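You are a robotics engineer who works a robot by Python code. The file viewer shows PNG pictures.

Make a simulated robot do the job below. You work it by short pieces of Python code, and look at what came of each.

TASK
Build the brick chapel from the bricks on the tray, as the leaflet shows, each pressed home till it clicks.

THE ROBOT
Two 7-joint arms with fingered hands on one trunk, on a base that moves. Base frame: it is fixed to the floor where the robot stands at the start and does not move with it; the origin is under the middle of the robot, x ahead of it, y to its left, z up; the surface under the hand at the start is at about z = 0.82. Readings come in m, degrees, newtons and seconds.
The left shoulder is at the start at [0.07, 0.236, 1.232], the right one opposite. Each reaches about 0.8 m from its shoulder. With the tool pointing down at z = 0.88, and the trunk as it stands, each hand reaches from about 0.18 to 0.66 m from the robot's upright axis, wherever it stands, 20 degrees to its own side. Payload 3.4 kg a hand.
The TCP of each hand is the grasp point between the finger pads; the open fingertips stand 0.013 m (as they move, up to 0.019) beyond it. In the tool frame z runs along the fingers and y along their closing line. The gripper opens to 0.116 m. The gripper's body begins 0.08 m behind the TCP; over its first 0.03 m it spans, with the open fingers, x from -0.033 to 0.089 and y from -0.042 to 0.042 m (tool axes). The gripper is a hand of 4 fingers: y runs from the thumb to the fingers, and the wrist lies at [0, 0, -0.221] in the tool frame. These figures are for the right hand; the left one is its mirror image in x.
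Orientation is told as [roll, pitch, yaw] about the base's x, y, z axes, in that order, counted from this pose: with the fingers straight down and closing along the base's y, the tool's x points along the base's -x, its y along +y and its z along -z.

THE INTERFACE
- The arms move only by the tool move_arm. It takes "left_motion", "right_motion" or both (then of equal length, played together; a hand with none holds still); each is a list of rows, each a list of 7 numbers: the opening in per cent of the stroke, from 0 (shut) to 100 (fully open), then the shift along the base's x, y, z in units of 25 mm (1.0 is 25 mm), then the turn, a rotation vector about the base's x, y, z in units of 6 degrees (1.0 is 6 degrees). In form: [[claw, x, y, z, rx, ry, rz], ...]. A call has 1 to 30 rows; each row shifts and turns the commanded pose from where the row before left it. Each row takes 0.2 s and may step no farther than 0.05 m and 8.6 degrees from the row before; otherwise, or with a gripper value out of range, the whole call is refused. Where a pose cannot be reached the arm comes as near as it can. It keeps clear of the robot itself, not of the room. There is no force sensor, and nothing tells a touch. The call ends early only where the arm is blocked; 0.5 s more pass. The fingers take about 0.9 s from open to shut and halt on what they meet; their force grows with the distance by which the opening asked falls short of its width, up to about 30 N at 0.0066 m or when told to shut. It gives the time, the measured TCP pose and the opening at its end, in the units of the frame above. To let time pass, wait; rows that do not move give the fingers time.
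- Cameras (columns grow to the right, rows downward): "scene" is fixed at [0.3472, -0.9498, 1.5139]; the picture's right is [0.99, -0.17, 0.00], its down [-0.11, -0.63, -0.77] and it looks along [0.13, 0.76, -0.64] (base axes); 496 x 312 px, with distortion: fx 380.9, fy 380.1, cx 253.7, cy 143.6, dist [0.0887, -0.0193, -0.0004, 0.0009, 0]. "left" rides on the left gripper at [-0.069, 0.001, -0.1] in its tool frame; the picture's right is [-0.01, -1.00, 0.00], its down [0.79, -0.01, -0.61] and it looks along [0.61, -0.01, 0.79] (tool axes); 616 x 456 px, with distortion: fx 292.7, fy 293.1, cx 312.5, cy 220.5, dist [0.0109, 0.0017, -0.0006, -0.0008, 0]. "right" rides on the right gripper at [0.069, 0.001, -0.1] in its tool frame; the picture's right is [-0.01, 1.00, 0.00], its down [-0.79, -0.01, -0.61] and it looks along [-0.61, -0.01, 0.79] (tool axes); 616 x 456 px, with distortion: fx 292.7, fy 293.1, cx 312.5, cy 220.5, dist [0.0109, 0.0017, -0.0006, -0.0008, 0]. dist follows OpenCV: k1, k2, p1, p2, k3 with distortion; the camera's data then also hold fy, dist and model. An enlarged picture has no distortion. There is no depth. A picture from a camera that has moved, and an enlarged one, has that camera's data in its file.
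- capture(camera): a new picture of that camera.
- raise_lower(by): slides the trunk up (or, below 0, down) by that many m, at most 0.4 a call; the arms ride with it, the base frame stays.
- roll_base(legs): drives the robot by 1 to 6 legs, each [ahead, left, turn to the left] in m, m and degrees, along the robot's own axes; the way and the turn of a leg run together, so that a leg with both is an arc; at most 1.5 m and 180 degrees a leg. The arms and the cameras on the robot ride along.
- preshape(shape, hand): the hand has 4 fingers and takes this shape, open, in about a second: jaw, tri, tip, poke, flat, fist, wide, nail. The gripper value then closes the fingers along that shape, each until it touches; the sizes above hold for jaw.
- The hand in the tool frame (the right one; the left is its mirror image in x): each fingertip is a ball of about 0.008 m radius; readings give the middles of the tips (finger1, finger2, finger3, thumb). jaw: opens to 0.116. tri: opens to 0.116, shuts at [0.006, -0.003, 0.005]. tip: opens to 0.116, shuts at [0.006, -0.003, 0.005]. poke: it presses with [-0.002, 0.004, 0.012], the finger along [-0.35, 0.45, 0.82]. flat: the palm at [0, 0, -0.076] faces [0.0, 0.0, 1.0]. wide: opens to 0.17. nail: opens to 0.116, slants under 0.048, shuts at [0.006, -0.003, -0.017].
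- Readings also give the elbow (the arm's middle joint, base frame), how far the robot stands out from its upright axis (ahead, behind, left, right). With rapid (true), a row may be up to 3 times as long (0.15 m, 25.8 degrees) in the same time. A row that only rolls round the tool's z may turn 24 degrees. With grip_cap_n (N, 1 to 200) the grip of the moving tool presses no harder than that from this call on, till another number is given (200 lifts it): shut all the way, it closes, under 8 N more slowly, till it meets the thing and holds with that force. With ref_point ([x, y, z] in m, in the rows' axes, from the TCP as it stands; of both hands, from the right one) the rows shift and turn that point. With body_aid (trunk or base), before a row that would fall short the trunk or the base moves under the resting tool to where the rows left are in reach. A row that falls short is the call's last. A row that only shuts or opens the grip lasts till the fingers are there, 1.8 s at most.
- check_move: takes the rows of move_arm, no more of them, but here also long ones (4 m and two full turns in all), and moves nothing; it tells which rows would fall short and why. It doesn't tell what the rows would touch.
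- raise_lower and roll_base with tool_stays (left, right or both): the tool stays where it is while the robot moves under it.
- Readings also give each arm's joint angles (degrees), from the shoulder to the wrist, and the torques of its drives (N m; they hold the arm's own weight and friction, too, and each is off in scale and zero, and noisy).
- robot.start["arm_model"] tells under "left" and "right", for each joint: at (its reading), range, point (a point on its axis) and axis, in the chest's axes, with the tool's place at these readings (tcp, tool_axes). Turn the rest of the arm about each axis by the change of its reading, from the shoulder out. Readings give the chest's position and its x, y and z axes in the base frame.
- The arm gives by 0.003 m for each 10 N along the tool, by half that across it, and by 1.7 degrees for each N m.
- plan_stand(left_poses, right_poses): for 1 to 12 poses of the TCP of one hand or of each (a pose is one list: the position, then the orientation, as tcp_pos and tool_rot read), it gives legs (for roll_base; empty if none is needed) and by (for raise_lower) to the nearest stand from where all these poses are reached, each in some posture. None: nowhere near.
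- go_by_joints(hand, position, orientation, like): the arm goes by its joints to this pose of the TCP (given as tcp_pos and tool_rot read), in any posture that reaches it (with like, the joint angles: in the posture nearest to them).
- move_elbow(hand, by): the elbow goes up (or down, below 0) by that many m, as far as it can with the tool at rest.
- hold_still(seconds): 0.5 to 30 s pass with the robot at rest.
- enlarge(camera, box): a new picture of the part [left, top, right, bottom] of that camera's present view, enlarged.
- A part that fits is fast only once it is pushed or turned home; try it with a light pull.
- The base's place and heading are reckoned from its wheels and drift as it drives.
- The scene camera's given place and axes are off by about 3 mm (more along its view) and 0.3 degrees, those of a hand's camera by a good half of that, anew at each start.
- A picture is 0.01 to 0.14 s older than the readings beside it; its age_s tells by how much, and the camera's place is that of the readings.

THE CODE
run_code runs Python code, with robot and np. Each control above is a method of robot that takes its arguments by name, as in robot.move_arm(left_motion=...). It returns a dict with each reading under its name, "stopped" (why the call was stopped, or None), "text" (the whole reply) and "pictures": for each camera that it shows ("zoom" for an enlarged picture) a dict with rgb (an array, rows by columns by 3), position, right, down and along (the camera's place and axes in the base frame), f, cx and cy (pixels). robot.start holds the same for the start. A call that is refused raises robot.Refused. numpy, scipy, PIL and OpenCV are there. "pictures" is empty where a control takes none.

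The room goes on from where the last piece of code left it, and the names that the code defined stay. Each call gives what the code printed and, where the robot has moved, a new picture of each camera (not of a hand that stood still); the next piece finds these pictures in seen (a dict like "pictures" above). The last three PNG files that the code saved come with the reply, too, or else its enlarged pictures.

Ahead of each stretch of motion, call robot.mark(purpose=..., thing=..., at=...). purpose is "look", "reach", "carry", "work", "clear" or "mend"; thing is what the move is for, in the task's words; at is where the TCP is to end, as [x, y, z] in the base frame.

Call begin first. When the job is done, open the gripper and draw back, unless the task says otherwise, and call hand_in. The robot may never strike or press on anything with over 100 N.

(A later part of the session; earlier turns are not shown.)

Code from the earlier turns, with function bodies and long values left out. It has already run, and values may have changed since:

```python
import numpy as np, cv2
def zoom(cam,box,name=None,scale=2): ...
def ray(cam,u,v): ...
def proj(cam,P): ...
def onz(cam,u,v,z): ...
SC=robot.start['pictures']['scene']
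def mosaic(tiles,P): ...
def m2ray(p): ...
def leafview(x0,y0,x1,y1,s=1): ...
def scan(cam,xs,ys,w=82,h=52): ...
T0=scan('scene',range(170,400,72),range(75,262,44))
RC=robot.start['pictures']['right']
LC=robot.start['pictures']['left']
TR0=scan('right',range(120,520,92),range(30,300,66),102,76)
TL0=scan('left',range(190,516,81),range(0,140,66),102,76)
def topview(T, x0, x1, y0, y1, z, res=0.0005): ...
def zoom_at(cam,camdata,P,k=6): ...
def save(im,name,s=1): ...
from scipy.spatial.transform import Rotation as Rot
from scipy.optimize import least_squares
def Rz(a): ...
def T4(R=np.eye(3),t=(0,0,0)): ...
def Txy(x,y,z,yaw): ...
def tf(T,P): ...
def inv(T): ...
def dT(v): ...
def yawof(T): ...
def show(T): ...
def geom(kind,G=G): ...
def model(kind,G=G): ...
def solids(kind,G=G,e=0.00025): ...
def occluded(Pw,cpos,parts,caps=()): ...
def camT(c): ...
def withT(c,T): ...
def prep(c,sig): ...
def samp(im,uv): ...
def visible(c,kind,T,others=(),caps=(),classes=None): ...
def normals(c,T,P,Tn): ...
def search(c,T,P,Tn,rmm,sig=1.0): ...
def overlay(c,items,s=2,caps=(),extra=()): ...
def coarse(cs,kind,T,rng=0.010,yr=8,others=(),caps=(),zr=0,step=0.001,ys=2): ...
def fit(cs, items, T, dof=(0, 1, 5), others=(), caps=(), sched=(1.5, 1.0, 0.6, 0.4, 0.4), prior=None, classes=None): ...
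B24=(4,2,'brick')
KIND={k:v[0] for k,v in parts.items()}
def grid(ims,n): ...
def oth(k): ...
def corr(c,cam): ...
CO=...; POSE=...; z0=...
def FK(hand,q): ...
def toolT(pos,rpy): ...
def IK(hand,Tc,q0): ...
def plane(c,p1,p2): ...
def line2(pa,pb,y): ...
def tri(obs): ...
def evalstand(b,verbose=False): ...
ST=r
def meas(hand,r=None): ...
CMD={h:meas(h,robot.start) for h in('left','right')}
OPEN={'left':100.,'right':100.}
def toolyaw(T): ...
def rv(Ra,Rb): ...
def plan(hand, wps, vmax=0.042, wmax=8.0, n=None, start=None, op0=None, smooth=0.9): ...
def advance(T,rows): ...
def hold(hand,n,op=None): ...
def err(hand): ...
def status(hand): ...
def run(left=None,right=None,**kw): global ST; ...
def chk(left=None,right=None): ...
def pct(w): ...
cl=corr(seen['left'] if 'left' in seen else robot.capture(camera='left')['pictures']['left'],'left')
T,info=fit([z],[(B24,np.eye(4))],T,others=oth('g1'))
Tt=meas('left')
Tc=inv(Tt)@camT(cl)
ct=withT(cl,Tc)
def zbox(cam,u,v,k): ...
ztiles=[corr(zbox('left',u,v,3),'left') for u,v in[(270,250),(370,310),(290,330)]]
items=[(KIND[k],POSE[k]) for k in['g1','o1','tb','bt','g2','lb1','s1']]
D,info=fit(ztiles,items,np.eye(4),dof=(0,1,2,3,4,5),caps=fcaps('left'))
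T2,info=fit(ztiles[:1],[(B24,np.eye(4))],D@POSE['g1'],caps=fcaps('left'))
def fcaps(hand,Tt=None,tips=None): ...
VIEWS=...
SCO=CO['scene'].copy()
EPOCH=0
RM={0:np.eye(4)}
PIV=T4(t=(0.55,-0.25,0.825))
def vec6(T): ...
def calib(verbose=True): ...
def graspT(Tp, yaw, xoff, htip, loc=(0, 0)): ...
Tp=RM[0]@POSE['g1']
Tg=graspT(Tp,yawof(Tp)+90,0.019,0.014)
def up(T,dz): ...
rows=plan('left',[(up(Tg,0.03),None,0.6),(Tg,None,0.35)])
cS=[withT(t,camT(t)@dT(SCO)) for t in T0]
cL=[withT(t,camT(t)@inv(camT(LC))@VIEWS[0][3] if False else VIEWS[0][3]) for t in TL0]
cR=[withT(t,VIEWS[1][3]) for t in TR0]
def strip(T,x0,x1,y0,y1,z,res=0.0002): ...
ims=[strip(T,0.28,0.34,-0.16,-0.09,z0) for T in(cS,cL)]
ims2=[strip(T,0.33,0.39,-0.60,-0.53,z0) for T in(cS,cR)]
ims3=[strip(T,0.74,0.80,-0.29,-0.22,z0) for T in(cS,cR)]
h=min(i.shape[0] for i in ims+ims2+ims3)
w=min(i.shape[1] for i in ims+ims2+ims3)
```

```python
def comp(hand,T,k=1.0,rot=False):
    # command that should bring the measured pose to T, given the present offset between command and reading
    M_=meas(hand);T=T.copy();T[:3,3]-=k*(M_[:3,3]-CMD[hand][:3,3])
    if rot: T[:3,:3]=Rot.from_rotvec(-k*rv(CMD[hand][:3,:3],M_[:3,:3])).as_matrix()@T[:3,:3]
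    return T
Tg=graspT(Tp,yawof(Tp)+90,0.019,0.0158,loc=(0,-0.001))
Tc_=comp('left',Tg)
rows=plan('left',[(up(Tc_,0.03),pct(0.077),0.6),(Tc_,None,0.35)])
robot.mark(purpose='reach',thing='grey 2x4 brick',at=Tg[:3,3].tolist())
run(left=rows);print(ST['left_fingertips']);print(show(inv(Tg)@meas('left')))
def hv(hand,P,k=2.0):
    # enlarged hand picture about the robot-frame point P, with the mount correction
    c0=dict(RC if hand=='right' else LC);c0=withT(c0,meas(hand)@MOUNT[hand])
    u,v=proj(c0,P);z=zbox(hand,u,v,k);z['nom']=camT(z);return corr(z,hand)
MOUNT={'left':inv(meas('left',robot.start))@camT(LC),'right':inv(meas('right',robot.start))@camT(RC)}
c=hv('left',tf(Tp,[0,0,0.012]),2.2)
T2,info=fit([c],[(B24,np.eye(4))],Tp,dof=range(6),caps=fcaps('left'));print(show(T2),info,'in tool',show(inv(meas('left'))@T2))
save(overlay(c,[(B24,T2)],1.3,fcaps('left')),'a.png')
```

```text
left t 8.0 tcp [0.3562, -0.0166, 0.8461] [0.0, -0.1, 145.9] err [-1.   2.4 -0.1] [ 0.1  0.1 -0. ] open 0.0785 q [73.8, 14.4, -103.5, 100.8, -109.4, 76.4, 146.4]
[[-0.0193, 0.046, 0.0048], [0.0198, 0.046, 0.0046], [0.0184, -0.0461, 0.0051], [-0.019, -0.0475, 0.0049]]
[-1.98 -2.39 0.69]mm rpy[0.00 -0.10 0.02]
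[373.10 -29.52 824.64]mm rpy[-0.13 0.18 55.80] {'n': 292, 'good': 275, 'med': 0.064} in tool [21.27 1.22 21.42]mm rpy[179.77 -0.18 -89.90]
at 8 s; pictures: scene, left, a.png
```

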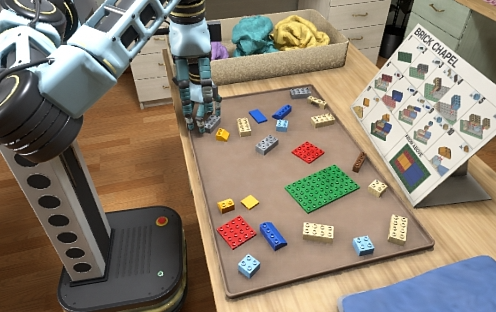

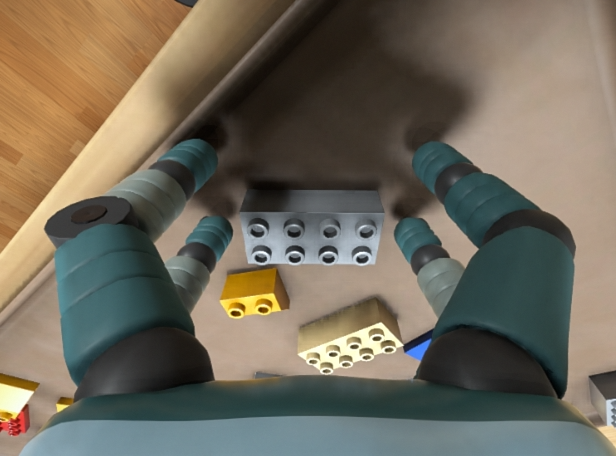

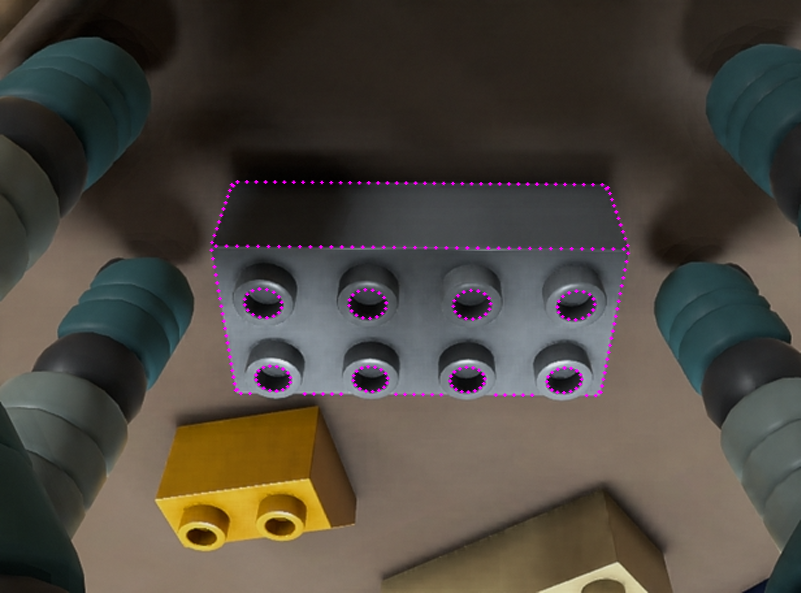

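```python
VIEWS.append(('left',0,c['nom'],POSE['g1']@inv(T2)@camT(c)))
robot.mark(purpose='carry',thing='grey 2x4 brick',at=[0.627,-0.346,0.853])
run(left=hold('left',1,pct(0.054)));print(ST['left_fingertips'])
c=hv('left',tf(Tp,[0,0,0.012]),2.2)
T3,info=fit([c],[(B24,np.eye(4))],T2,dof=range(6),caps=fcaps('left'));print(show(T3),info,'in tool',show(inv(meas('left'))@T3))
INH=inv(meas('left'))@T3
ST=robot.raise_lower(by=0.055)
for h in CMD: CMD[h]=up(CMD[h],0.055);status(h)
print(ST['left_fingertips'],ST['chest position'])
c=hv('left',tf(meas('left')@INH,[0,0,0.012]),2.2)
T3,info=fit([c],[(B24,np.eye(4))],meas('left')@INH,dof=range(6),caps=fcaps('left'));print(show(T3),info,'in tool',show(inv(meas('left'))@T3))
save(overlay(c,[(B24,T3)],1.3,fcaps('left')),'a.png')
```

```text
left t 9.4 tcp [0.3552, -0.0178, 0.8475] [-0.1, 0.1, 145.9] err [-2.   1.2  1.3] [ 0.  -0.1 -0. ] open 0.0549 q [73.8, 14.5, -103.5, 100.9, -109.4, 76.4, 146.4]
[[-0.0194, 0.0335, 0.0053], [0.0182, 0.0378, 0.0045], [0.019, -0.0387, 0.0056], [-0.0184, -0.0342, 0.0048]]
[372.86 -30.12 824.72]mm rpy[-0.16 0.12 55.68] {'n': 272, 'good': 255, 'med': 0.055} in tool [21.49 0.34 22.81]mm rpy[179.94 -0.22 -89.78]
left t 10.6 tcp [0.3562, -0.017, 0.9011] [-0.1, 0.0, 145.9] err [-1.   2.  -0.1] [ 0.1 -0.1 -0. ] open 0.0538 q [74.0, 14.3, -103.8, 100.8, -109.2, 76.1, 146.5]
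right t 10.6 tcp [0.3426, -0.3285, 1.1951] [0.0, 0.1, 0.0] err [ 0.4  1.2 -2.2] [0. 0. 0.] open 0.116 q [65.2, 81.7, -36.7, 126.0, -75.1, 115.1, 136.0]
[[-0.0191, 0.0348, 0.0058], [0.0189, 0.0348, 0.0051], [0.0193, -0.0352, 0.0049], [-0.019, -0.0351, 0.0052]] [0.0031, -0.0018, 1.2861]
[377.06 -28.22 875.88]mm rpy[-1.07 -7.49 59.64] {'n': 251, 'good': 40, 'med': 0.207} in tool [23.56 -2.36 25.22]mm rpy[178.94 7.39 -93.74]
at 11 s; pictures: scene, right, left, a.png
```

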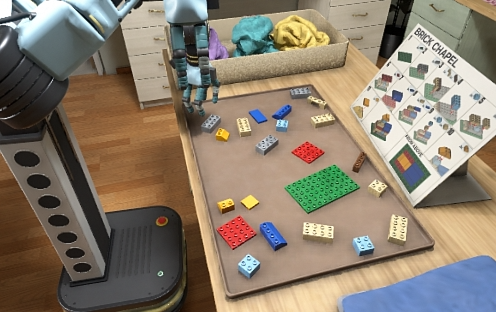

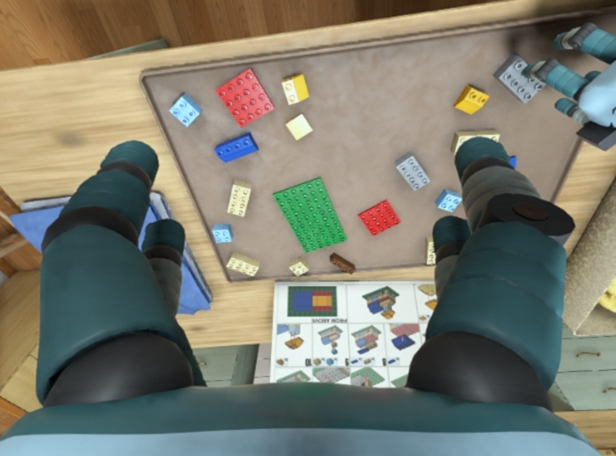

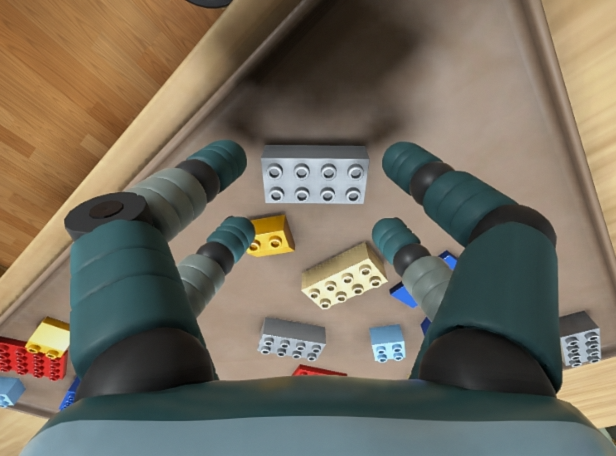

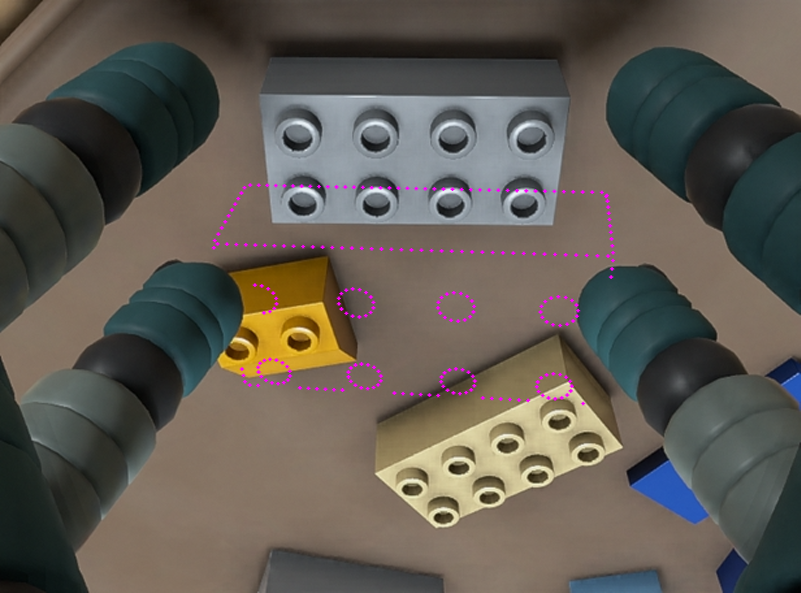

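```python
def mapfit(hand,keys,pts,k=2.2,D0=None,crs=False):
    # pose of the brick map as this hand's camera sees it (robot frame)
    D0=RM[EPOCH] if D0 is None else D0
    cs=[hv(hand,tf(D0,p),k) for p in pts];its=[(KIND[j],POSE[j]) for j in keys];caps=fcaps(hand)
    if crs:
        T=coarse(cs[:1],its[0][0],D0@its[0][1],crs,2,[(a,D0@b) for a,b in its[1:]],caps);D0=T@inv(its[0][1])
    D,info=fit(cs,[(a,inv(PIV)@b) for a,b in its],D0@PIV,dof=range(6),caps=caps,sched=(2.0,1.2,0.7,0.4,0.4));D=D@inv(PIV)
    return D,info,cs
D,info,cs=mapfit('left',['o1','tb','g2','lb1'],[POSE['tb'][:3,3]]);print(info)
c=hv('left',tf(Tp,[0,0,0.012]),2.2)
T3,info=fit([c],[(B24,np.eye(4))],D@POSE['g1'],caps=fcaps('left'));print(show(T3),info,show(inv(POSE['g1'])@inv(D)@T3))
POSE['g1']=inv(D)@T3
VIEWS.append(('left',0,cs[0]['nom'],inv(D)@camT(cs[0])))
D,info,cs=mapfit('right',['base','r1','r2','s2','tc','g2','ot','o2'],[POSE[k][:3,3] for k in['base','r2','g2']],4);print(info)
VIEWS.append(('right',0,cs[0]['nom'],inv(D)@camT(cs[0])))
calib()
Tp=RM[0]@POSE['g1'];print(show(Tp))
save(overlay(c,[(B24,T3)],0.6,fcaps('left')),'a.png')
```

```text
{'n': 906, 'good': 752, 'med': 0.074}
[373.85 -28.32 825.19]mm rpy[-0.05 -0.10 55.89] {'n': 308, 'good': 285, 'med': 0.075} [1.14 -0.12 0.00]mm rpy[-0.00 0.00 -0.08]
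{'n': 3764, 'good': 3192, 'med': 0.093}
mounts [-1.1 -0.1 -1.6  1.2 -1.4 -2.8] [ 2.6 -0.7  0.7  3.   0.6  0.7] map [ 0.6  2.   0.3  0.2 -0.   0.8]
[[-0.   0.   0.1 -0.5  0.6  1.1]
 [-0.1 -0.2  0.4 -1.1 -1.4 -0.5]
 [-1.3 -0.1  1.   0.9  1.1 -1.1]
 [ 0.3  0.1 -0.7 -3.6  0.3 -1.9]
 [ 0.2  0.2 -0.1  1.2 -1.3  1. ]
 [ 0.1  0.1 -0.3  1.   0.6  0.7]]
[372.90 -28.56 825.71]mm rpy[0.01 -0.01 55.87]
at 11 s; pictures: a.png
```

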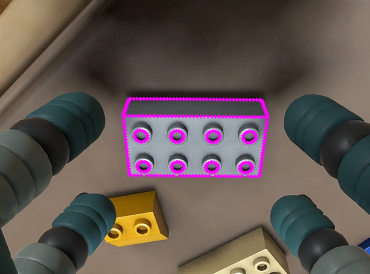

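```python
Tp=Txy(0.3733,-0.0285,0.8253,55.9)
Tg=graspT(Tp,yawof(Tp)+90,0.019,0.012)
Tc_=comp('left',Tg)
rows=plan('left',[(up(Tc_,0.025),pct(0.074),0.5),(Tc_,None,0.35)])
robot.mark(purpose='mend',thing='grey 2x4 brick',at=Tg[:3,3].tolist())
run(left=rows);print(ST['left_fingertips']);print(show(inv(Tg)@meas('left')))
def seepart(hand,kind,T,k=2.2,others=(),dof=range(6),crs=0,pic=None,**kw):
    c=hv(hand,tf(T,[0,0,0.012]),k);caps=fcaps(hand)
    if crs: T=coarse([c],kind,T,crs,4,others,caps)
    T2,info=fit([c],[(kind,np.eye(4))],T,dof=dof,caps=caps,others=others,sched=(2.0,1.2,0.7,0.4,0.4),**kw)
    print('part',show(T2),info,'| in tool',show(inv(meas(hand))@T2))
    if pic: save(overlay(c,[(kind,T2)],pic,caps,others),'a.png')
    return T2,c
T2,c=seepart('left',B24,Tp,pic=0.8)
```

```text
left t 12.2 tcp [0.355, -0.0175, 0.8412] [0.0, -0.1, 145.8] err [-3.5  2.4 -1.2] [ 0.1  0.1 -0.1] open 0.0737 q [68.0, 11.8, -107.6, 92.9, -114.1, 70.4, 144.5]
[[-0.0192, 0.0444, 0.0048], [0.0199, 0.044, 0.0058], [0.0191, -0.0441, 0.0045], [-0.0192, -0.0448, 0.005]]
[-2.32 1.15 1.10]mm rpy[-0.00 -0.10 0.10]
part [372.46 -29.24 826.26]mm rpy[-0.12 0.09 55.83] {'n': 292, 'good': 271, 'med': 0.069} | in tool [21.06 -0.11 14.91]mm rpy[179.78 -0.09 -90.03]
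at 12 s; pictures: scene, left, a.png
```

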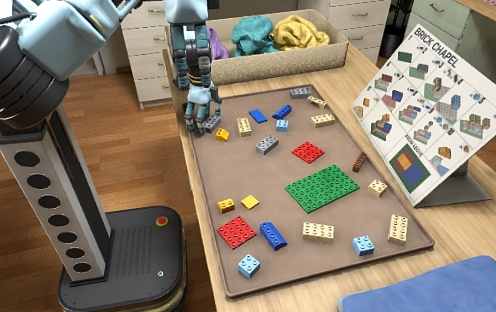

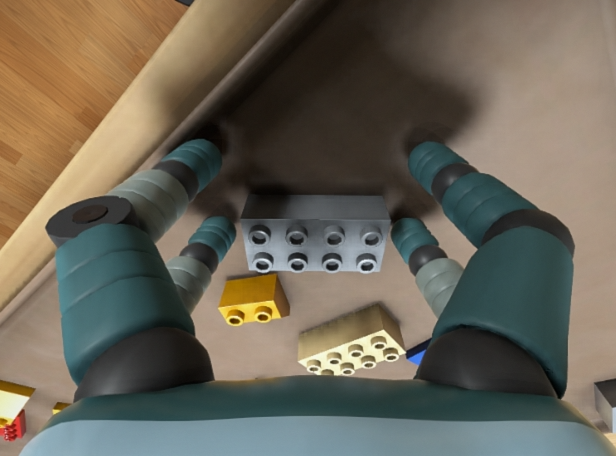

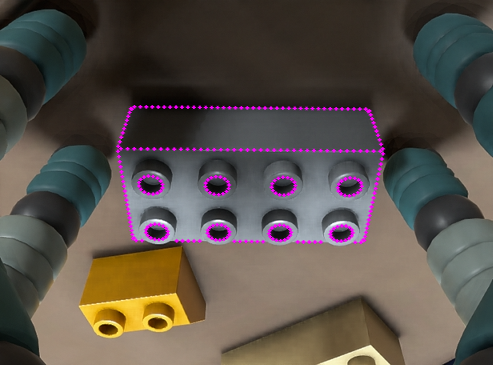

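```python
def sv(P,k=6):
    # enlarged scene picture about the map point P, camera in the map frame
    z=zoom_at('scene',SC,P,k);return withT(z,camT(z)@dT(SCO))
def balls(im,c,Ps,s,r=0.008):
    for P in Ps:
        d=P-c['position'];d/=np.linalg.norm(d);a=np.cross(d,[0,0,1]);a/=np.linalg.norm(a);b=np.cross(d,a)
        th=np.linspace(0,2*np.pi,28)[:,None]
        for u in proj(c,P+r*(np.cos(th)*a+np.sin(th)*b)): cv2.circle(im,(int((u[0]+.5)*s),int((u[1]+.5)*s)),1,(255,255,0),-1)
    return im
tips=tf(meas('left'),ST['left_fingertips'])
z=sv(POSE['g1'][:3,3]+[0,0,0.02])
a=balls(overlay(z,[(B24,POSE['g1'])],1.8),z,tf(inv(RM[0]),tips),1.8)
b=balls(overlay(c,[(B24,T2)],1.23),c,tips,1.23)
save(np.hstack([a[:560],b[:560]]),'a.png')
```

```text
at 12 s; pictures: a.png
```

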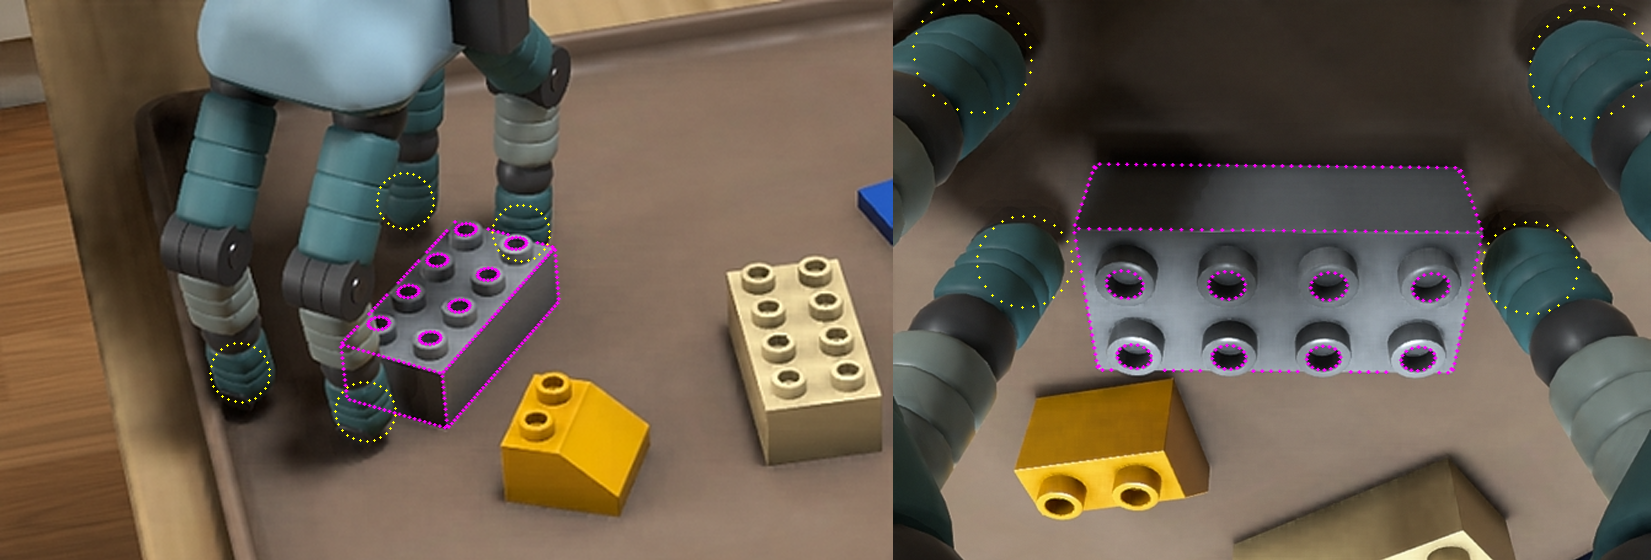

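```python
VIEWS.append(('left',0,c['nom'],POSE['g1']@inv(T2)@camT(c)))
robot.mark(purpose='mend',thing='grey 2x4 brick',at=Tg[:3,3].tolist())
d=meas('left')[:3,0]*0.002+[0,0,0.002]
run(left=[[pct(0.074),*(d/0.025),0,0,0],[pct(0.054),0,0,0,0,0,0]]);print(ST['left_fingertips'],ST['left_joint torques'])
T2,c=seepart('left',B24,T2,pic=0.8)
```

```text
left t 13.8 tcp [0.3574, -0.019, 0.8446] [-0.1, 0.1, 145.8] err [-2.8  2.   0.2] [ 0.  -0.1 -0.1] open 0.055 q [68.4, 11.6, -107.2, 92.8, -113.8, 70.8, 144.4]
[[-0.019, 0.0335, 0.0052], [0.0202, 0.0371, 0.0044], [0.0191, -0.0381, 0.0045], [-0.0187, -0.0338, 0.0037]] [10.93, -1.18, 5.27, 1.6, -0.02, 0.07, -0.37]
part [371.65 -29.09 826.24]mm rpy[-0.12 0.08 55.75] {'n': 270, 'good': 251, 'med': 0.059} | in tool [17.42 0.37 18.39]mm rpy[179.98 -0.18 -89.95]
at 14 s; pictures: scene, left, a.png
```

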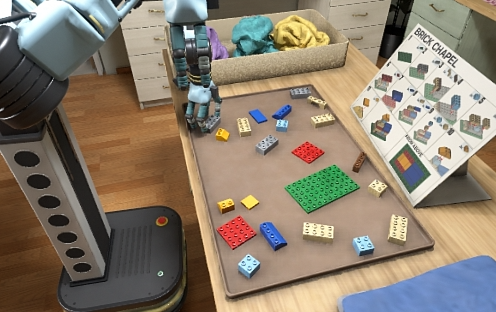

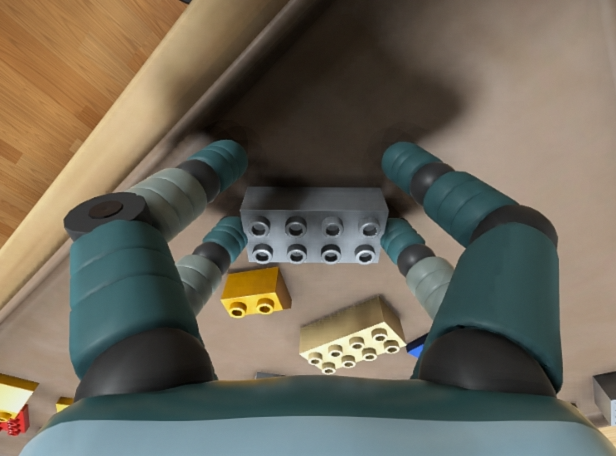

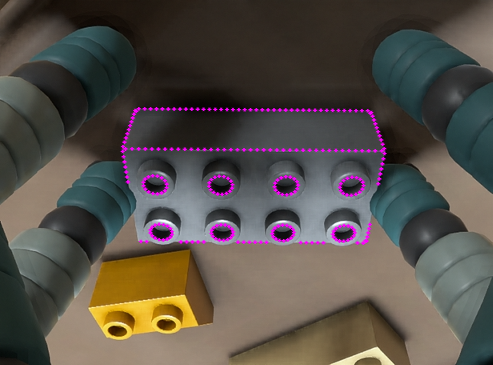

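```python
robot.mark(purpose='carry',thing='grey 2x4 brick',at=[0.627,-0.346,0.853])
INH=inv(meas('left'))@T2
run(left=plan('left',[(up(CMD['left'],0.008),None,0.15),(up(CMD['left'],0.055),None,0.5)]));print(ST['left_fingertips'])
T2,c=seepart('left',B24,meas('left')@INH,pic=0.8)
```

```text
left t 15.7 tcp [0.3594, -0.0197, 0.8969] [-0.1, 0.0, 145.8] err [-0.8  1.3 -2.5] [ 0.1 -0.1 -0.1] open 0.0537 q [73.1, 13.9, -103.2, 99.4, -109.8, 76.4, 145.6]
[[-0.0184, 0.0348, 0.0054], [0.0191, 0.0357, 0.0046], [0.0185, -0.0355, 0.0052], [-0.0192, -0.0349, 0.0036]]
part [376.22 -30.71 874.12]mm rpy[4.99 -3.26 56.19] {'n': 256, 'good': 38, 'med': 0.212} | in tool [20.10 -0.31 22.78]mm rpy[-175.00 3.16 -90.39]
at 16 s; pictures: scene, left, a.png
```

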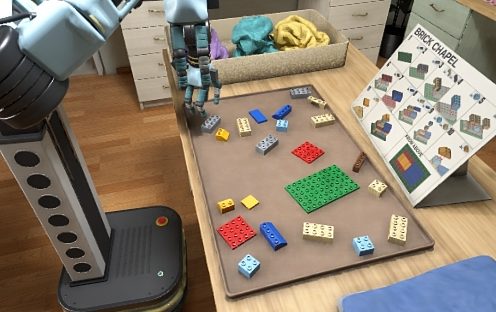

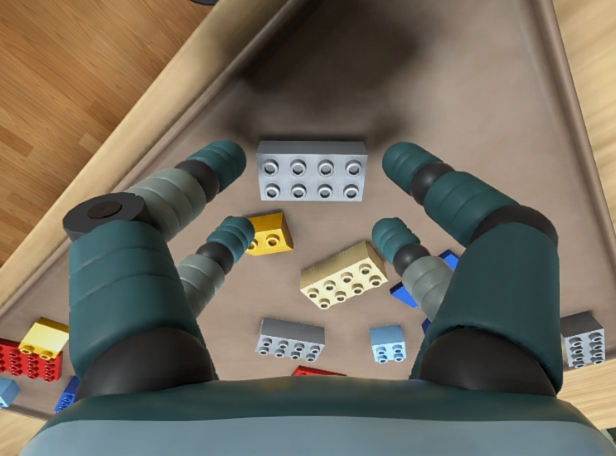

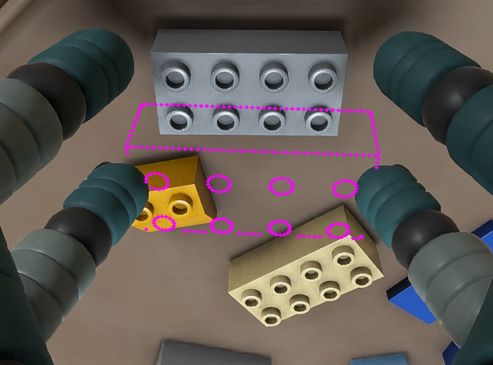

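```python
z=sv(POSE['g1'][:3,3]+[0,0,0.035])
T,info=fit([z],[(B24,np.eye(4))],POSE['g1'],others=oth('g1'));print(show(T),info,show(POSE['g1']))
D,info,cs=mapfit('left',['o1','tb','g2','lb1'],[POSE['tb'][:3,3]]);print(info)
VIEWS.append(('left',0,cs[0]['nom'],inv(D)@camT(cs[0])))
T3,c=seepart('left',B24,D@POSE['g1'],dof=(0,1,5));print(show(inv(POSE['g1'])@inv(D)@T3))
f=hv('left',tf(meas('left'),[0.019,0.040,-0.005]),6)
z=sv(tf(meas('left'),[0,0,-0.005]))
tips=tf(meas('left'),ST['left_fingertips'])
save(np.hstack([cv2.resize(z['rgb'],None,fx=1.8,fy=1.8,interpolation=cv2.INTER_CUBIC)[:456],balls(f['rgb'].copy(),f,tips,1)]),'a.png')
```

```text
[371.89 -31.68 825.38]mm rpy[0.00 0.00 55.87] {'n': 317, 'good': 264, 'med': 0.081} [372.46 -30.39 825.38]mm rpy[0.00 0.00 55.83]
{'n': 636, 'good': 555, 'med': 0.059}
part [372.93 -30.67 827.01]mm rpy[0.11 -0.10 55.87] {'n': 310, 'good': 290, 'med': 0.081} | in tool [17.35 1.59 69.89]mm rpy[-179.89 0.00 -90.07]
[-0.93 -0.16 0.00]mm rpy[-0.00 0.00 -0.01]
at 16 s; pictures: a.png
```

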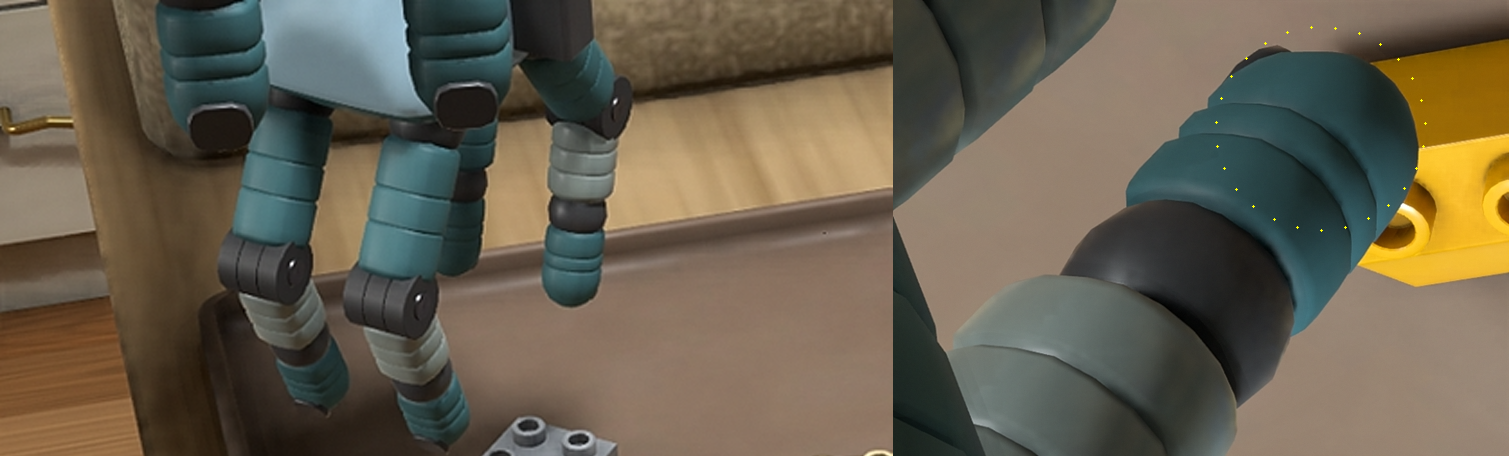

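```python
POSE['g1']=inv(D)@T3;calib()
robot.mark(purpose='mend',thing='grey 2x4 brick',at=Tg[:3,3].tolist())
ST=robot.preshape(shape='jaw',hand='left');OPEN['left']=100.
Tp=RM[0]@POSE['g1'];print(show(Tp))
Tg=graspT(Tp,yawof(Tp)+90,0.019,0.012)
Tc_=Tg.copy();Tc_[:3,3]-=np.array([-0.0028,0.0022,-0.001])
run(left=plan('left',[(up(Tc_,0.03),pct(0.074),0.4),(Tc_,None,0.35)]));print(ST['left_fingertips'])
T2,c=seepart('left',B24,Tp)
run(left=hold('left',1,pct(0.044)),grip_cap_n=10);print(ST['left_fingertips'])
T2,c=seepart('left',B24,T2,pic=1.2)
```

```text
mounts [-0.9 -0.2 -1.4  1.3 -1.4 -2.9] [ 2.5 -0.5  0.6  3.2  0.5  0.7] map [0.6 1.8 0.4 0.2 0.2 0.7]
[[-1.2  0.2  0.7  0.9  1.1 -1. ]
 [ 0.3  0.4 -1.1 -3.6  0.3 -1.8]
 [ 0.2  0.5 -0.5  1.2 -1.3  1.1]
 [ 0.1  0.1 -0.3  1.   0.6  0.7]
 [-0.4 -0.3  0.2 -2.7 -0.9 -0.5]
 [ 0.5 -1.1  1.   2.3  0.6  0.3]]
[372.53 -29.56 825.84]mm rpy[0.02 -0.01 55.85]
left t 18.3 tcp [0.3588, -0.0198, 0.8441] [-0.1, 0.0, 145.8] err [-0.8  1.3  0.3] [ 0.1 -0.1 -0.1] open 0.0713 q [68.3, 11.4, -107.3, 92.1, -113.6, 70.6, 144.0]
[[-0.0199, 0.0422, 0.0047], [0.0186, 0.0447, 0.0057], [0.0182, -0.0433, 0.0049], [-0.0193, -0.0435, 0.005]]
part [372.28 -30.22 825.20]mm rpy[-0.09 0.14 55.73] {'n': 292, 'good': 266, 'med': 0.084} | in tool [17.00 1.07 18.90]mm rpy[179.91 -0.24 -89.93]
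left t 19.9 tcp [0.3591, -0.0206, 0.845] [-0.1, 0.1, 145.8] err [-0.5  0.5  1.2] [ 0.  -0.1 -0.1] open 0.0476 q [68.4, 11.5, -107.3, 92.4, -113.7, 70.6, 144.1]
[[-0.0191, 0.0297, 0.0048], [0.0188, 0.0358, 0.0053], [0.0196, -0.0349, 0.0049], [-0.0187, -0.0299, 0.0048]]
part [371.98 -30.57 824.68]mm rpy[-0.11 -0.08 55.97] {'n': 227, 'good': 207, 'med': 0.065} | in tool [16.23 1.04 20.35]mm rpy[179.99 -0.02 -90.17]
at 20 s; pictures: scene, left, a.png
```

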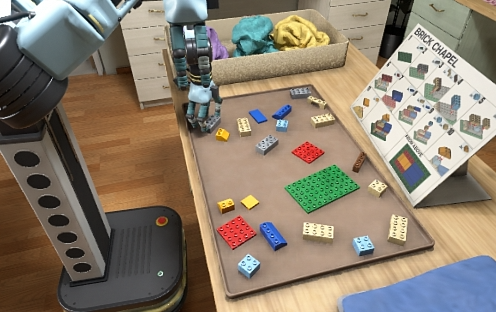

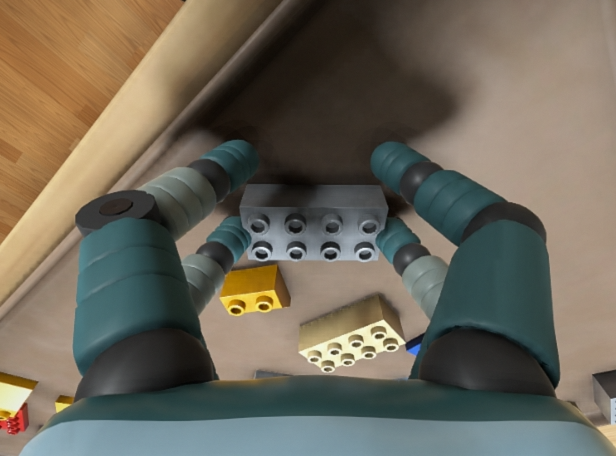

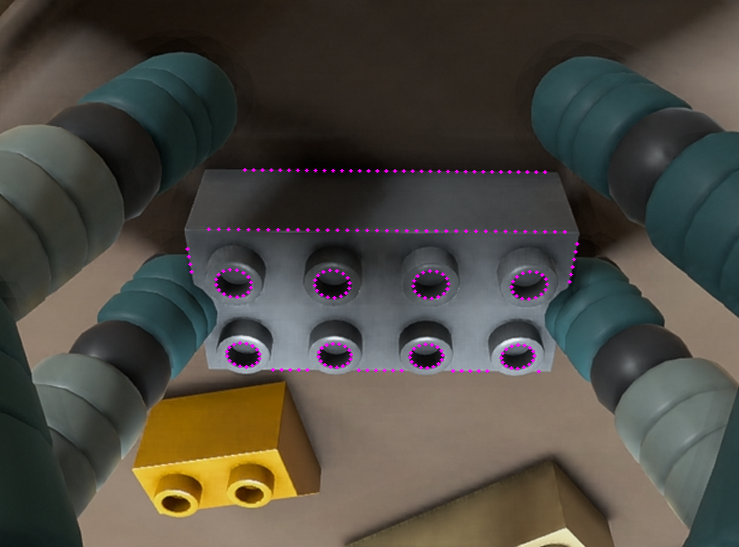

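```python
robot.mark(purpose='carry',thing='grey 2x4 brick',at=[0.627,-0.346,0.853])
INH=inv(meas('left'))@T2
run(left=plan('left',[(up(CMD['left'],0.007),None,0.12)]));print(ST['left_fingertips'])
T3,c=seepart('left',B24,meas('left')@INH,pic=1.2)
```

```text
left t 21.3 tcp [0.3585, -0.0186, 0.8512] [-0.1, 0.0, 145.8] err [-1.1  2.5  0.4] [ 0.1 -0.1 -0.1] open 0.0471 q [68.9, 11.9, -106.9, 93.3, -113.3, 71.2, 144.2]
[[-0.0191, 0.0297, 0.0048], [0.0194, 0.0348, 0.0055], [0.0193, -0.0349, 0.0044], [-0.0187, -0.0299, 0.0048]]
part [373.17 -29.68 827.45]mm rpy[-1.52 0.20 55.85] {'n': 228, 'good': 202, 'med': 0.066} | in tool [18.36 0.96 23.75]mm rpy[178.48 -0.30 -90.05]
at 21 s; pictures: scene, left, a.png
```

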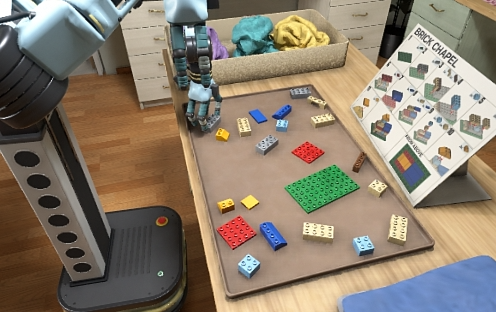

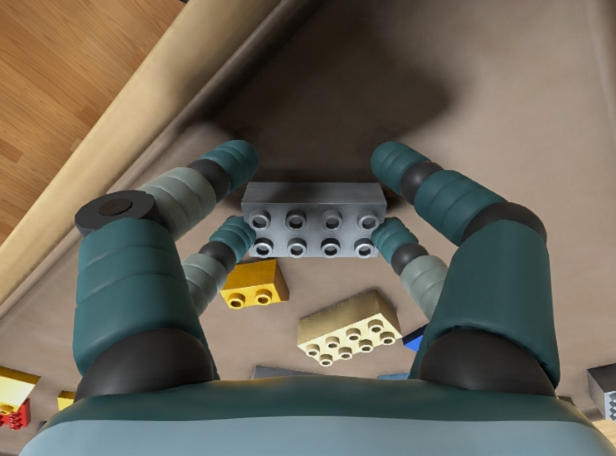

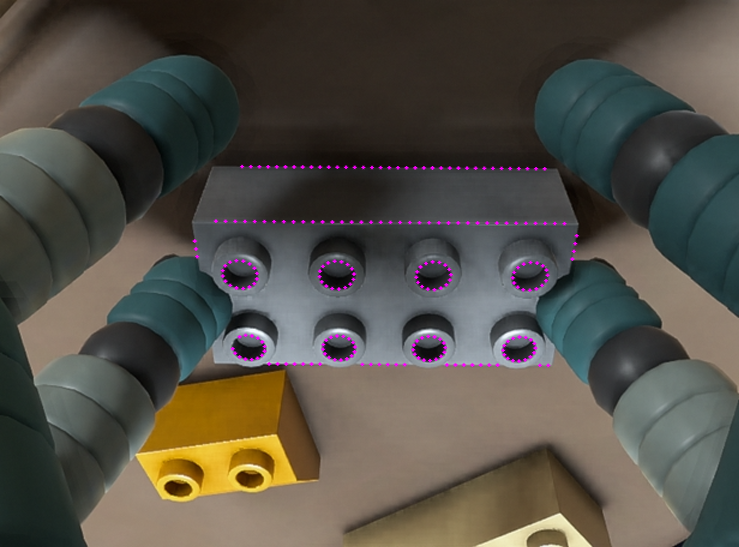

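```python
ST=robot.hold_still(seconds=1.0);status('left');print(ST['left_fingertips'])
T3,c=seepart('left',B24,T3)
z=sv(POSE['g1'][:3,3]+[0,0,0.02])
f=hv('left',tf(meas('left'),[0.019,0.030,0.005]),6)
save(np.hstack([cv2.resize(z['rgb'][60:260,120:380],None,fx=2.3,fy=2.3,interpolation=cv2.INTER_CUBIC)[:456],f['rgb']]),'a.png')
```

```text
left t 22.3 tcp [0.3584, -0.0185, 0.8511] [-0.1, 0.0, 145.8] err [-1.2  2.6  0.3] [ 0.1 -0.1 -0.1] open 0.0469 q [68.9, 11.9, -106.9, 93.3, -113.3, 71.2, 144.2]
[[-0.0191, 0.0297, 0.0048], [0.0192, 0.0338, 0.005], [0.0194, -0.0335, 0.0048], [-0.0187, -0.0299, 0.0048]]
part [372.99 -29.86 827.61]mm rpy[-1.60 0.12 56.06] {'n': 227, 'good': 209, 'med': 0.071} | in tool [18.46 1.24 23.49]mm rpy[178.40 -0.22 -90.26]
at 22 s; pictures: scene, a.png
```

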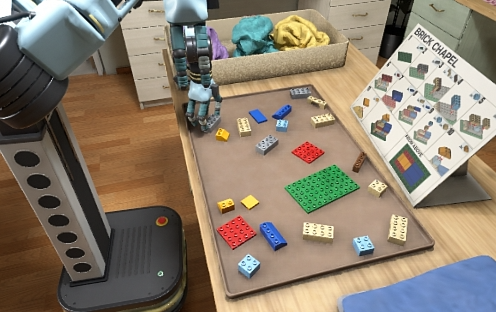

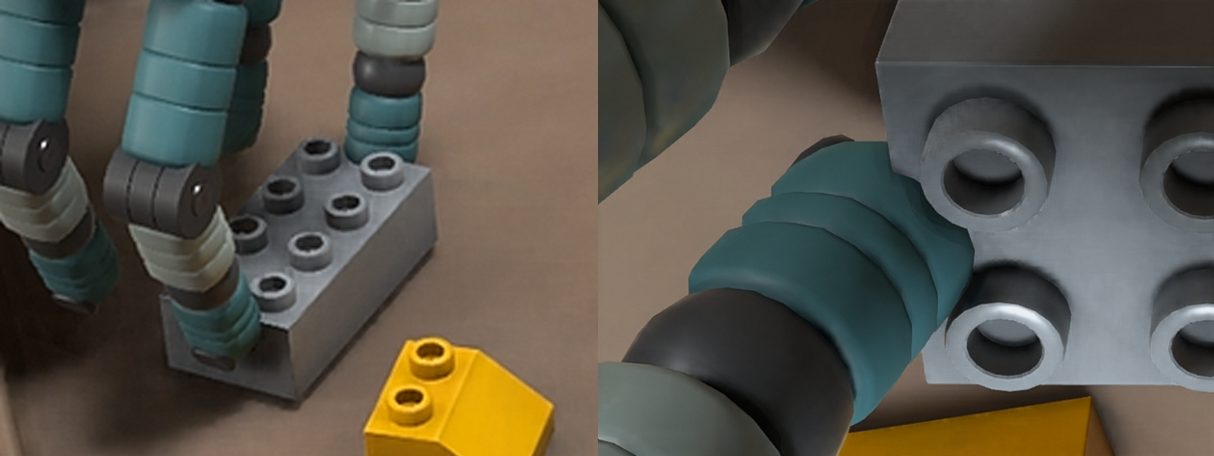

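```python
robot.mark(purpose='mend',thing='grey 2x4 brick',at=[0.358,-0.019,0.841])
print(ST['left_joint torques'])
run(left=plan('left',[(up(CMD['left'],-0.011),None,0.12)]));print(ST['left_fingertips'],ST['left_joint torques'])
T3,c=seepart('left',B24,Txy(0.373,-0.030,0.825,56),crs=0.003,pic=1.0)
```

```text
[11.99, -1.54, 6.26, 1.76, 0.0, 0.11, -0.35]
left t 23.7 tcp [0.3576, -0.0182, 0.8423] [0.0, 0.2, 145.8] err [-2.   2.9  2.5] [-0.1 -0.2 -0.1] open 0.0478 q [67.9, 11.4, -107.4, 91.9, -114.0, 70.3, 143.9]
[[-0.0191, 0.0297, 0.0048], [0.0183, 0.0356, 0.0049], [0.019, -0.0349, 0.0052], [-0.0187, -0.0299, 0.0048]] [10.28, -1.41, 4.44, 1.3, -0.09, 0.09, -0.35]
part [373.71 -30.68 824.52]mm rpy[0.13 0.08 56.00] {'n': 247, 'good': 227, 'med': 0.063} | in tool [20.28 1.27 17.85]mm rpy[-179.67 -0.08 -90.20]
at 24 s; pictures: scene, left, a.png
```

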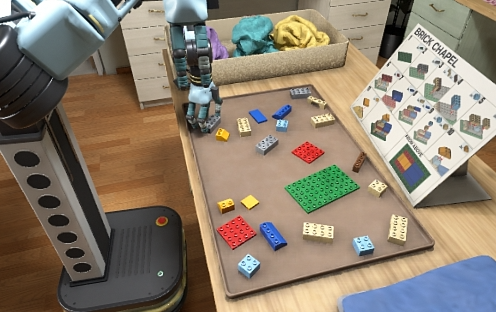

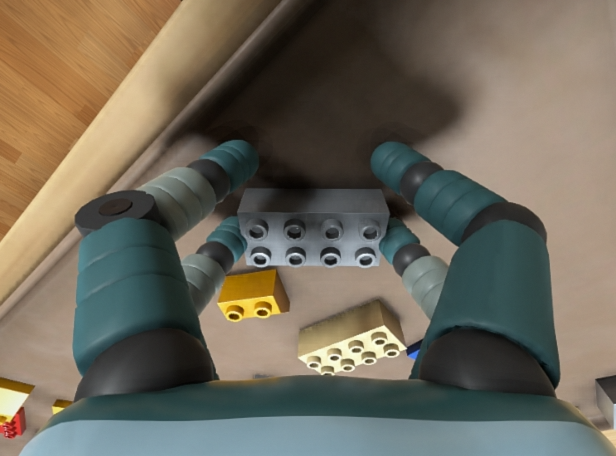

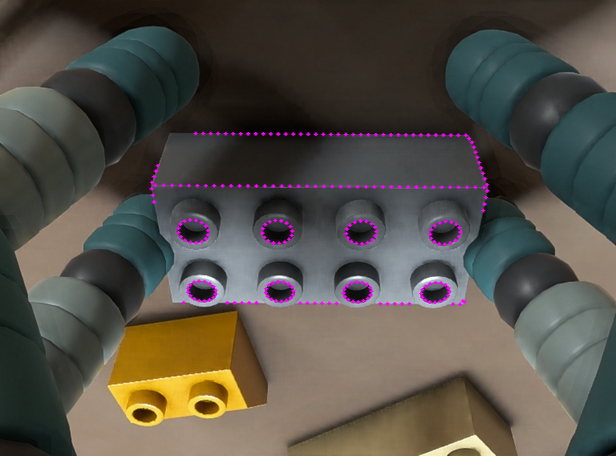

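```python
robot.mark(purpose='carry',thing='grey 2x4 brick',at=[0.627,-0.346,0.853])
INH=inv(meas('left'))@T3
run(left=plan('left',[(up(CMD['left'],0.014),None,0.15)]));print(ST['left_fingertips'],ST['left_joint torques'])
T3,c=seepart('left',B24,meas('left')@INH,pic=1.0)
```

```text
left t 25.3 tcp [0.3585, -0.0187, 0.8535] [-0.1, 0.0, 145.8] err [-1.1  2.4 -0.3] [ 0.1 -0.1 -0.1] open 0.0466 q [69.1, 12.1, -106.6, 93.7, -113.2, 71.7, 144.3]
[[-0.0191, 0.0297, 0.0048], [0.0198, 0.0354, 0.0051], [0.0194, -0.0341, 0.004], [-0.0187, -0.0299, 0.0048]] [12.15, -1.42, 6.13, 1.9, 0.04, 0.13, -0.34]
part [374.62 -32.17 836.48]mm rpy[-1.19 4.17 52.45] {'n': 246, 'good': 62, 'med': 0.205} | in tool [20.91 2.11 17.01]mm rpy[178.81 -4.27 -86.65]
at 25 s; pictures: scene, left, a.png
```

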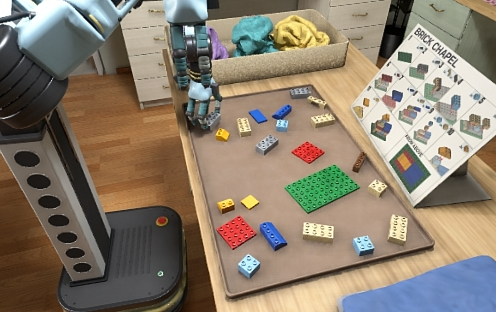

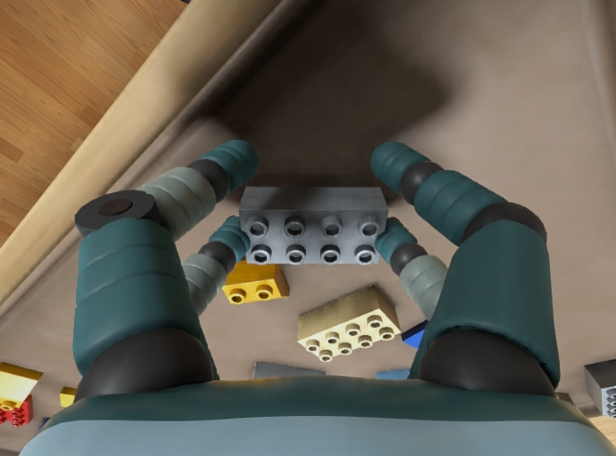

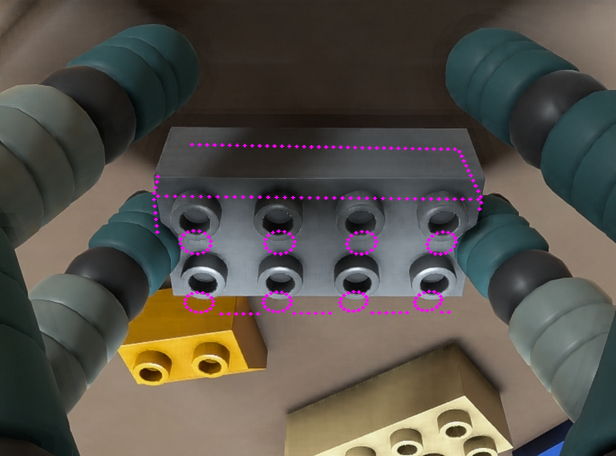

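```python
def scorer(c,kind,T,others=(),caps=(),sm=0.6,nmax=300):
    idx,P,Tn,C=visible(c,kind,T,others,caps)
    if len(P)>nmax: sel=np.random.RandomState(0).choice(len(P),nmax,replace=False);P=P[sel];Tn=Tn[sel]
    ppm=c['f']/((T[:3,3]-c['position'])@c['along'])/1000
    im=prep(c,round(max(1.0,sm*ppm),1));gx=cv2.Sobel(im,cv2.CV_32F,1,0);gy=cv2.Sobel(im,cv2.CV_32F,0,1);h,w=gx.shape[:2]
    def f(T2,D):
        uv,t,n=normals(c,T2,P,Tn);q=np.round(proj(c,tf(T2,P)[None]+D[:,None])).astype(int)
        u=q[...,0].clip(0,w-1);v=q[...,1].clip(0,h-1);a=gx[v,u];b=gy[v,u]
        return (np.sqrt(np.linalg.norm(a*n[None,:,0:1]+b*n[None,:,1:2],axis=2))-np.sqrt(np.linalg.norm(a*t[None,:,0:1]+b*t[None,:,1:2],axis=2))).mean(1)
    return f
def inhand(hand,kind,INH,k=2.2,pic=None,others=(),rx=0.005,ry=0.002,rz=0.008,piv=12,yawr=0,quiet=False):
    Tt=meas(hand);T=Tt@INH;c=hv(hand,tf(T,[0,0,0.010]),k);caps=fcaps(hand)
    T1,i1=fit([c],[(kind,np.eye(4))],T,dof=range(6),caps=caps,others=others,sched=(2.0,1.2,0.7,0.4,0.4))
    if i1['good']<0.7*i1['n'] or i1['med']>0.12:
        f=scorer(c,kind,T,others,caps);cand=[]
        D=np.stack(np.meshgrid(np.arange(-rx,rx+1e-9,.001),np.arange(-ry,ry+1e-9,.001),np.arange(-rz,rz+1e-9,.001),indexing='ij'),-1).reshape(-1,3)@Tt[:3,:3].T
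        ctr=tf(T,[0,0,geom(kind)[2]])
        for a in np.arange(-piv,piv+.1,4):
          for b in np.arange(-yawr,yawr+.1,3):
            R=Rot.from_rotvec(np.radians(a)*Tt[:3,1]+np.radians(b)*Tt[:3,2]).as_matrix();T2=T4(R,ctr-R@ctr)@T
            s=f(T2,D);j=s.argmax();T2[:3,3]+=D[j];cand.append((s[j],T2))
        for s,T2 in sorted(cand,key=lambda x:-x[0])[:3]:
            T2,i2=fit([c],[(kind,np.eye(4))],T2,dof=range(6),caps=caps,others=others,sched=(1.5,1.0,0.7,0.4,0.4))
            if i2['good']>i1['good']: T1,i1=T2,i2
    if not quiet: print('held',show(T1),i1,'| in tool',show(inv(Tt)@T1))
    if pic: save(overlay(c,[(kind,T1)],pic,caps,others),'a.png')
    return inv(Tt)@T1,c
INH,c=inhand('left',B24,INH,pic=0.8)
```

```text
held [372.51 -28.61 834.78]mm rpy[-0.50 0.15 55.86] {'n': 231, 'good': 202, 'med': 0.081} | in tool [17.16 0.36 18.72]mm rpy[179.50 -0.25 -90.06]
at 25 s; pictures: a.png
```

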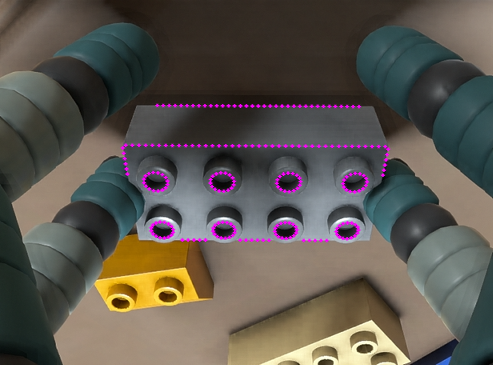

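```python
run(left=plan('left',[(up(CMD['left'],0.042),None,0.4)]));print(ST['left_fingertips'])
INH,c=inhand('left',B24,INH)
ok=abs(INH[2,3]-0.0187)<0.003
if ok:
    before={h:meas(h) for h in CMD};b0=ST['robot x, y, heading']
    ST=robot.roll_base(legs=[[0.19,-0.245,0]]);print(ST['text'])
    INH,c=inhand('left',B24,INH)
```

```text
left t 27.0 tcp [0.3567, -0.0191, 0.8962] [-0.1, 0.0, 145.8] err [-2.9  2.   0.4] [ 0.1 -0.1 -0.1] open 0.0465 q [72.7, 13.9, -103.4, 99.5, -110.2, 76.2, 146.0]
[[-0.0191, 0.0297, 0.0048], [0.0195, 0.0342, 0.0042], [0.0194, -0.0326, 0.0049], [-0.0187, -0.0299, 0.0048]]
held [371.64 -28.92 876.71]mm rpy[-0.84 0.26 55.92] {'n': 224, 'good': 192, 'med': 0.059} | in tool [17.88 -0.24 19.49]mm rpy[179.16 -0.36 -90.12]
time: 39.1
left_tcp_pos: [0.5566, -0.2762, 0.8954]
left_tool_rot: [-0.1, 0.0, 145.9]
left_opening: 0.0461
left_shape: jaw
left_fingertips: [[-0.0191, 0.0297, 0.0048], [0.0197, 0.0341, 0.0048], [0.0194, -0.0326, 0.0049], [-0.0187, -0.0299, 0.0048]]
left_joint angles: [72.7, 13.9, -103.4, 99.6, -110.2, 76.2, 146.0]
left_joint torques: [11.9, -1.84, 6.53, 1.76, 0.1, 0.11, -0.37]
left_elbow: [0.5244, 0.0141, 1.2]
right_tcp_pos: [0.5431, -0.5871, 1.1969]
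right_tool_rot: [0.0, 0.1, 0.1]
right_opening: 0.116
right_shape: jaw
right_fingertips: [[0.0191, 0.0657, 0.0053], [-0.0189, 0.0661, 0.0049], [-0.019, -0.066, 0.0055], [0.019, -0.0658, 0.0058]]
right_joint angles: [65.2, 81.8, -36.7, 126.1, -75.0, 115.0, 136.0]
right_joint torques: [5.5, 4.16, 4.47, -1.94, -0.08, -0.05, 0.02]
right_elbow: [0.3309, -0.7615, 1.2855]
trunk travel left (down, up): [-0.794, 0.146]
robot x, y, heading: [0.2008, -0.2575, 0.1]
stands out: [0.416, 0.263, 0.332, 0.575]
chest position: [0.201, -0.2587, 1.2868]
chest axes: [[1.0, 0.0023, -0.0019], [-0.0023, 1.0, 0.0008], [0.0019, -0.0008, 1.0]]
held [569.41 -285.55 877.16]mm rpy[-0.78 0.01 56.07] {'n': 219, 'good': 199, 'med': 0.071} | in tool [15.85 0.59 18.24]mm rpy[179.22 -0.11 -90.17]
at 39 s; pictures: scene, right, left, 195_zoom.png, 197_zoom.png
```

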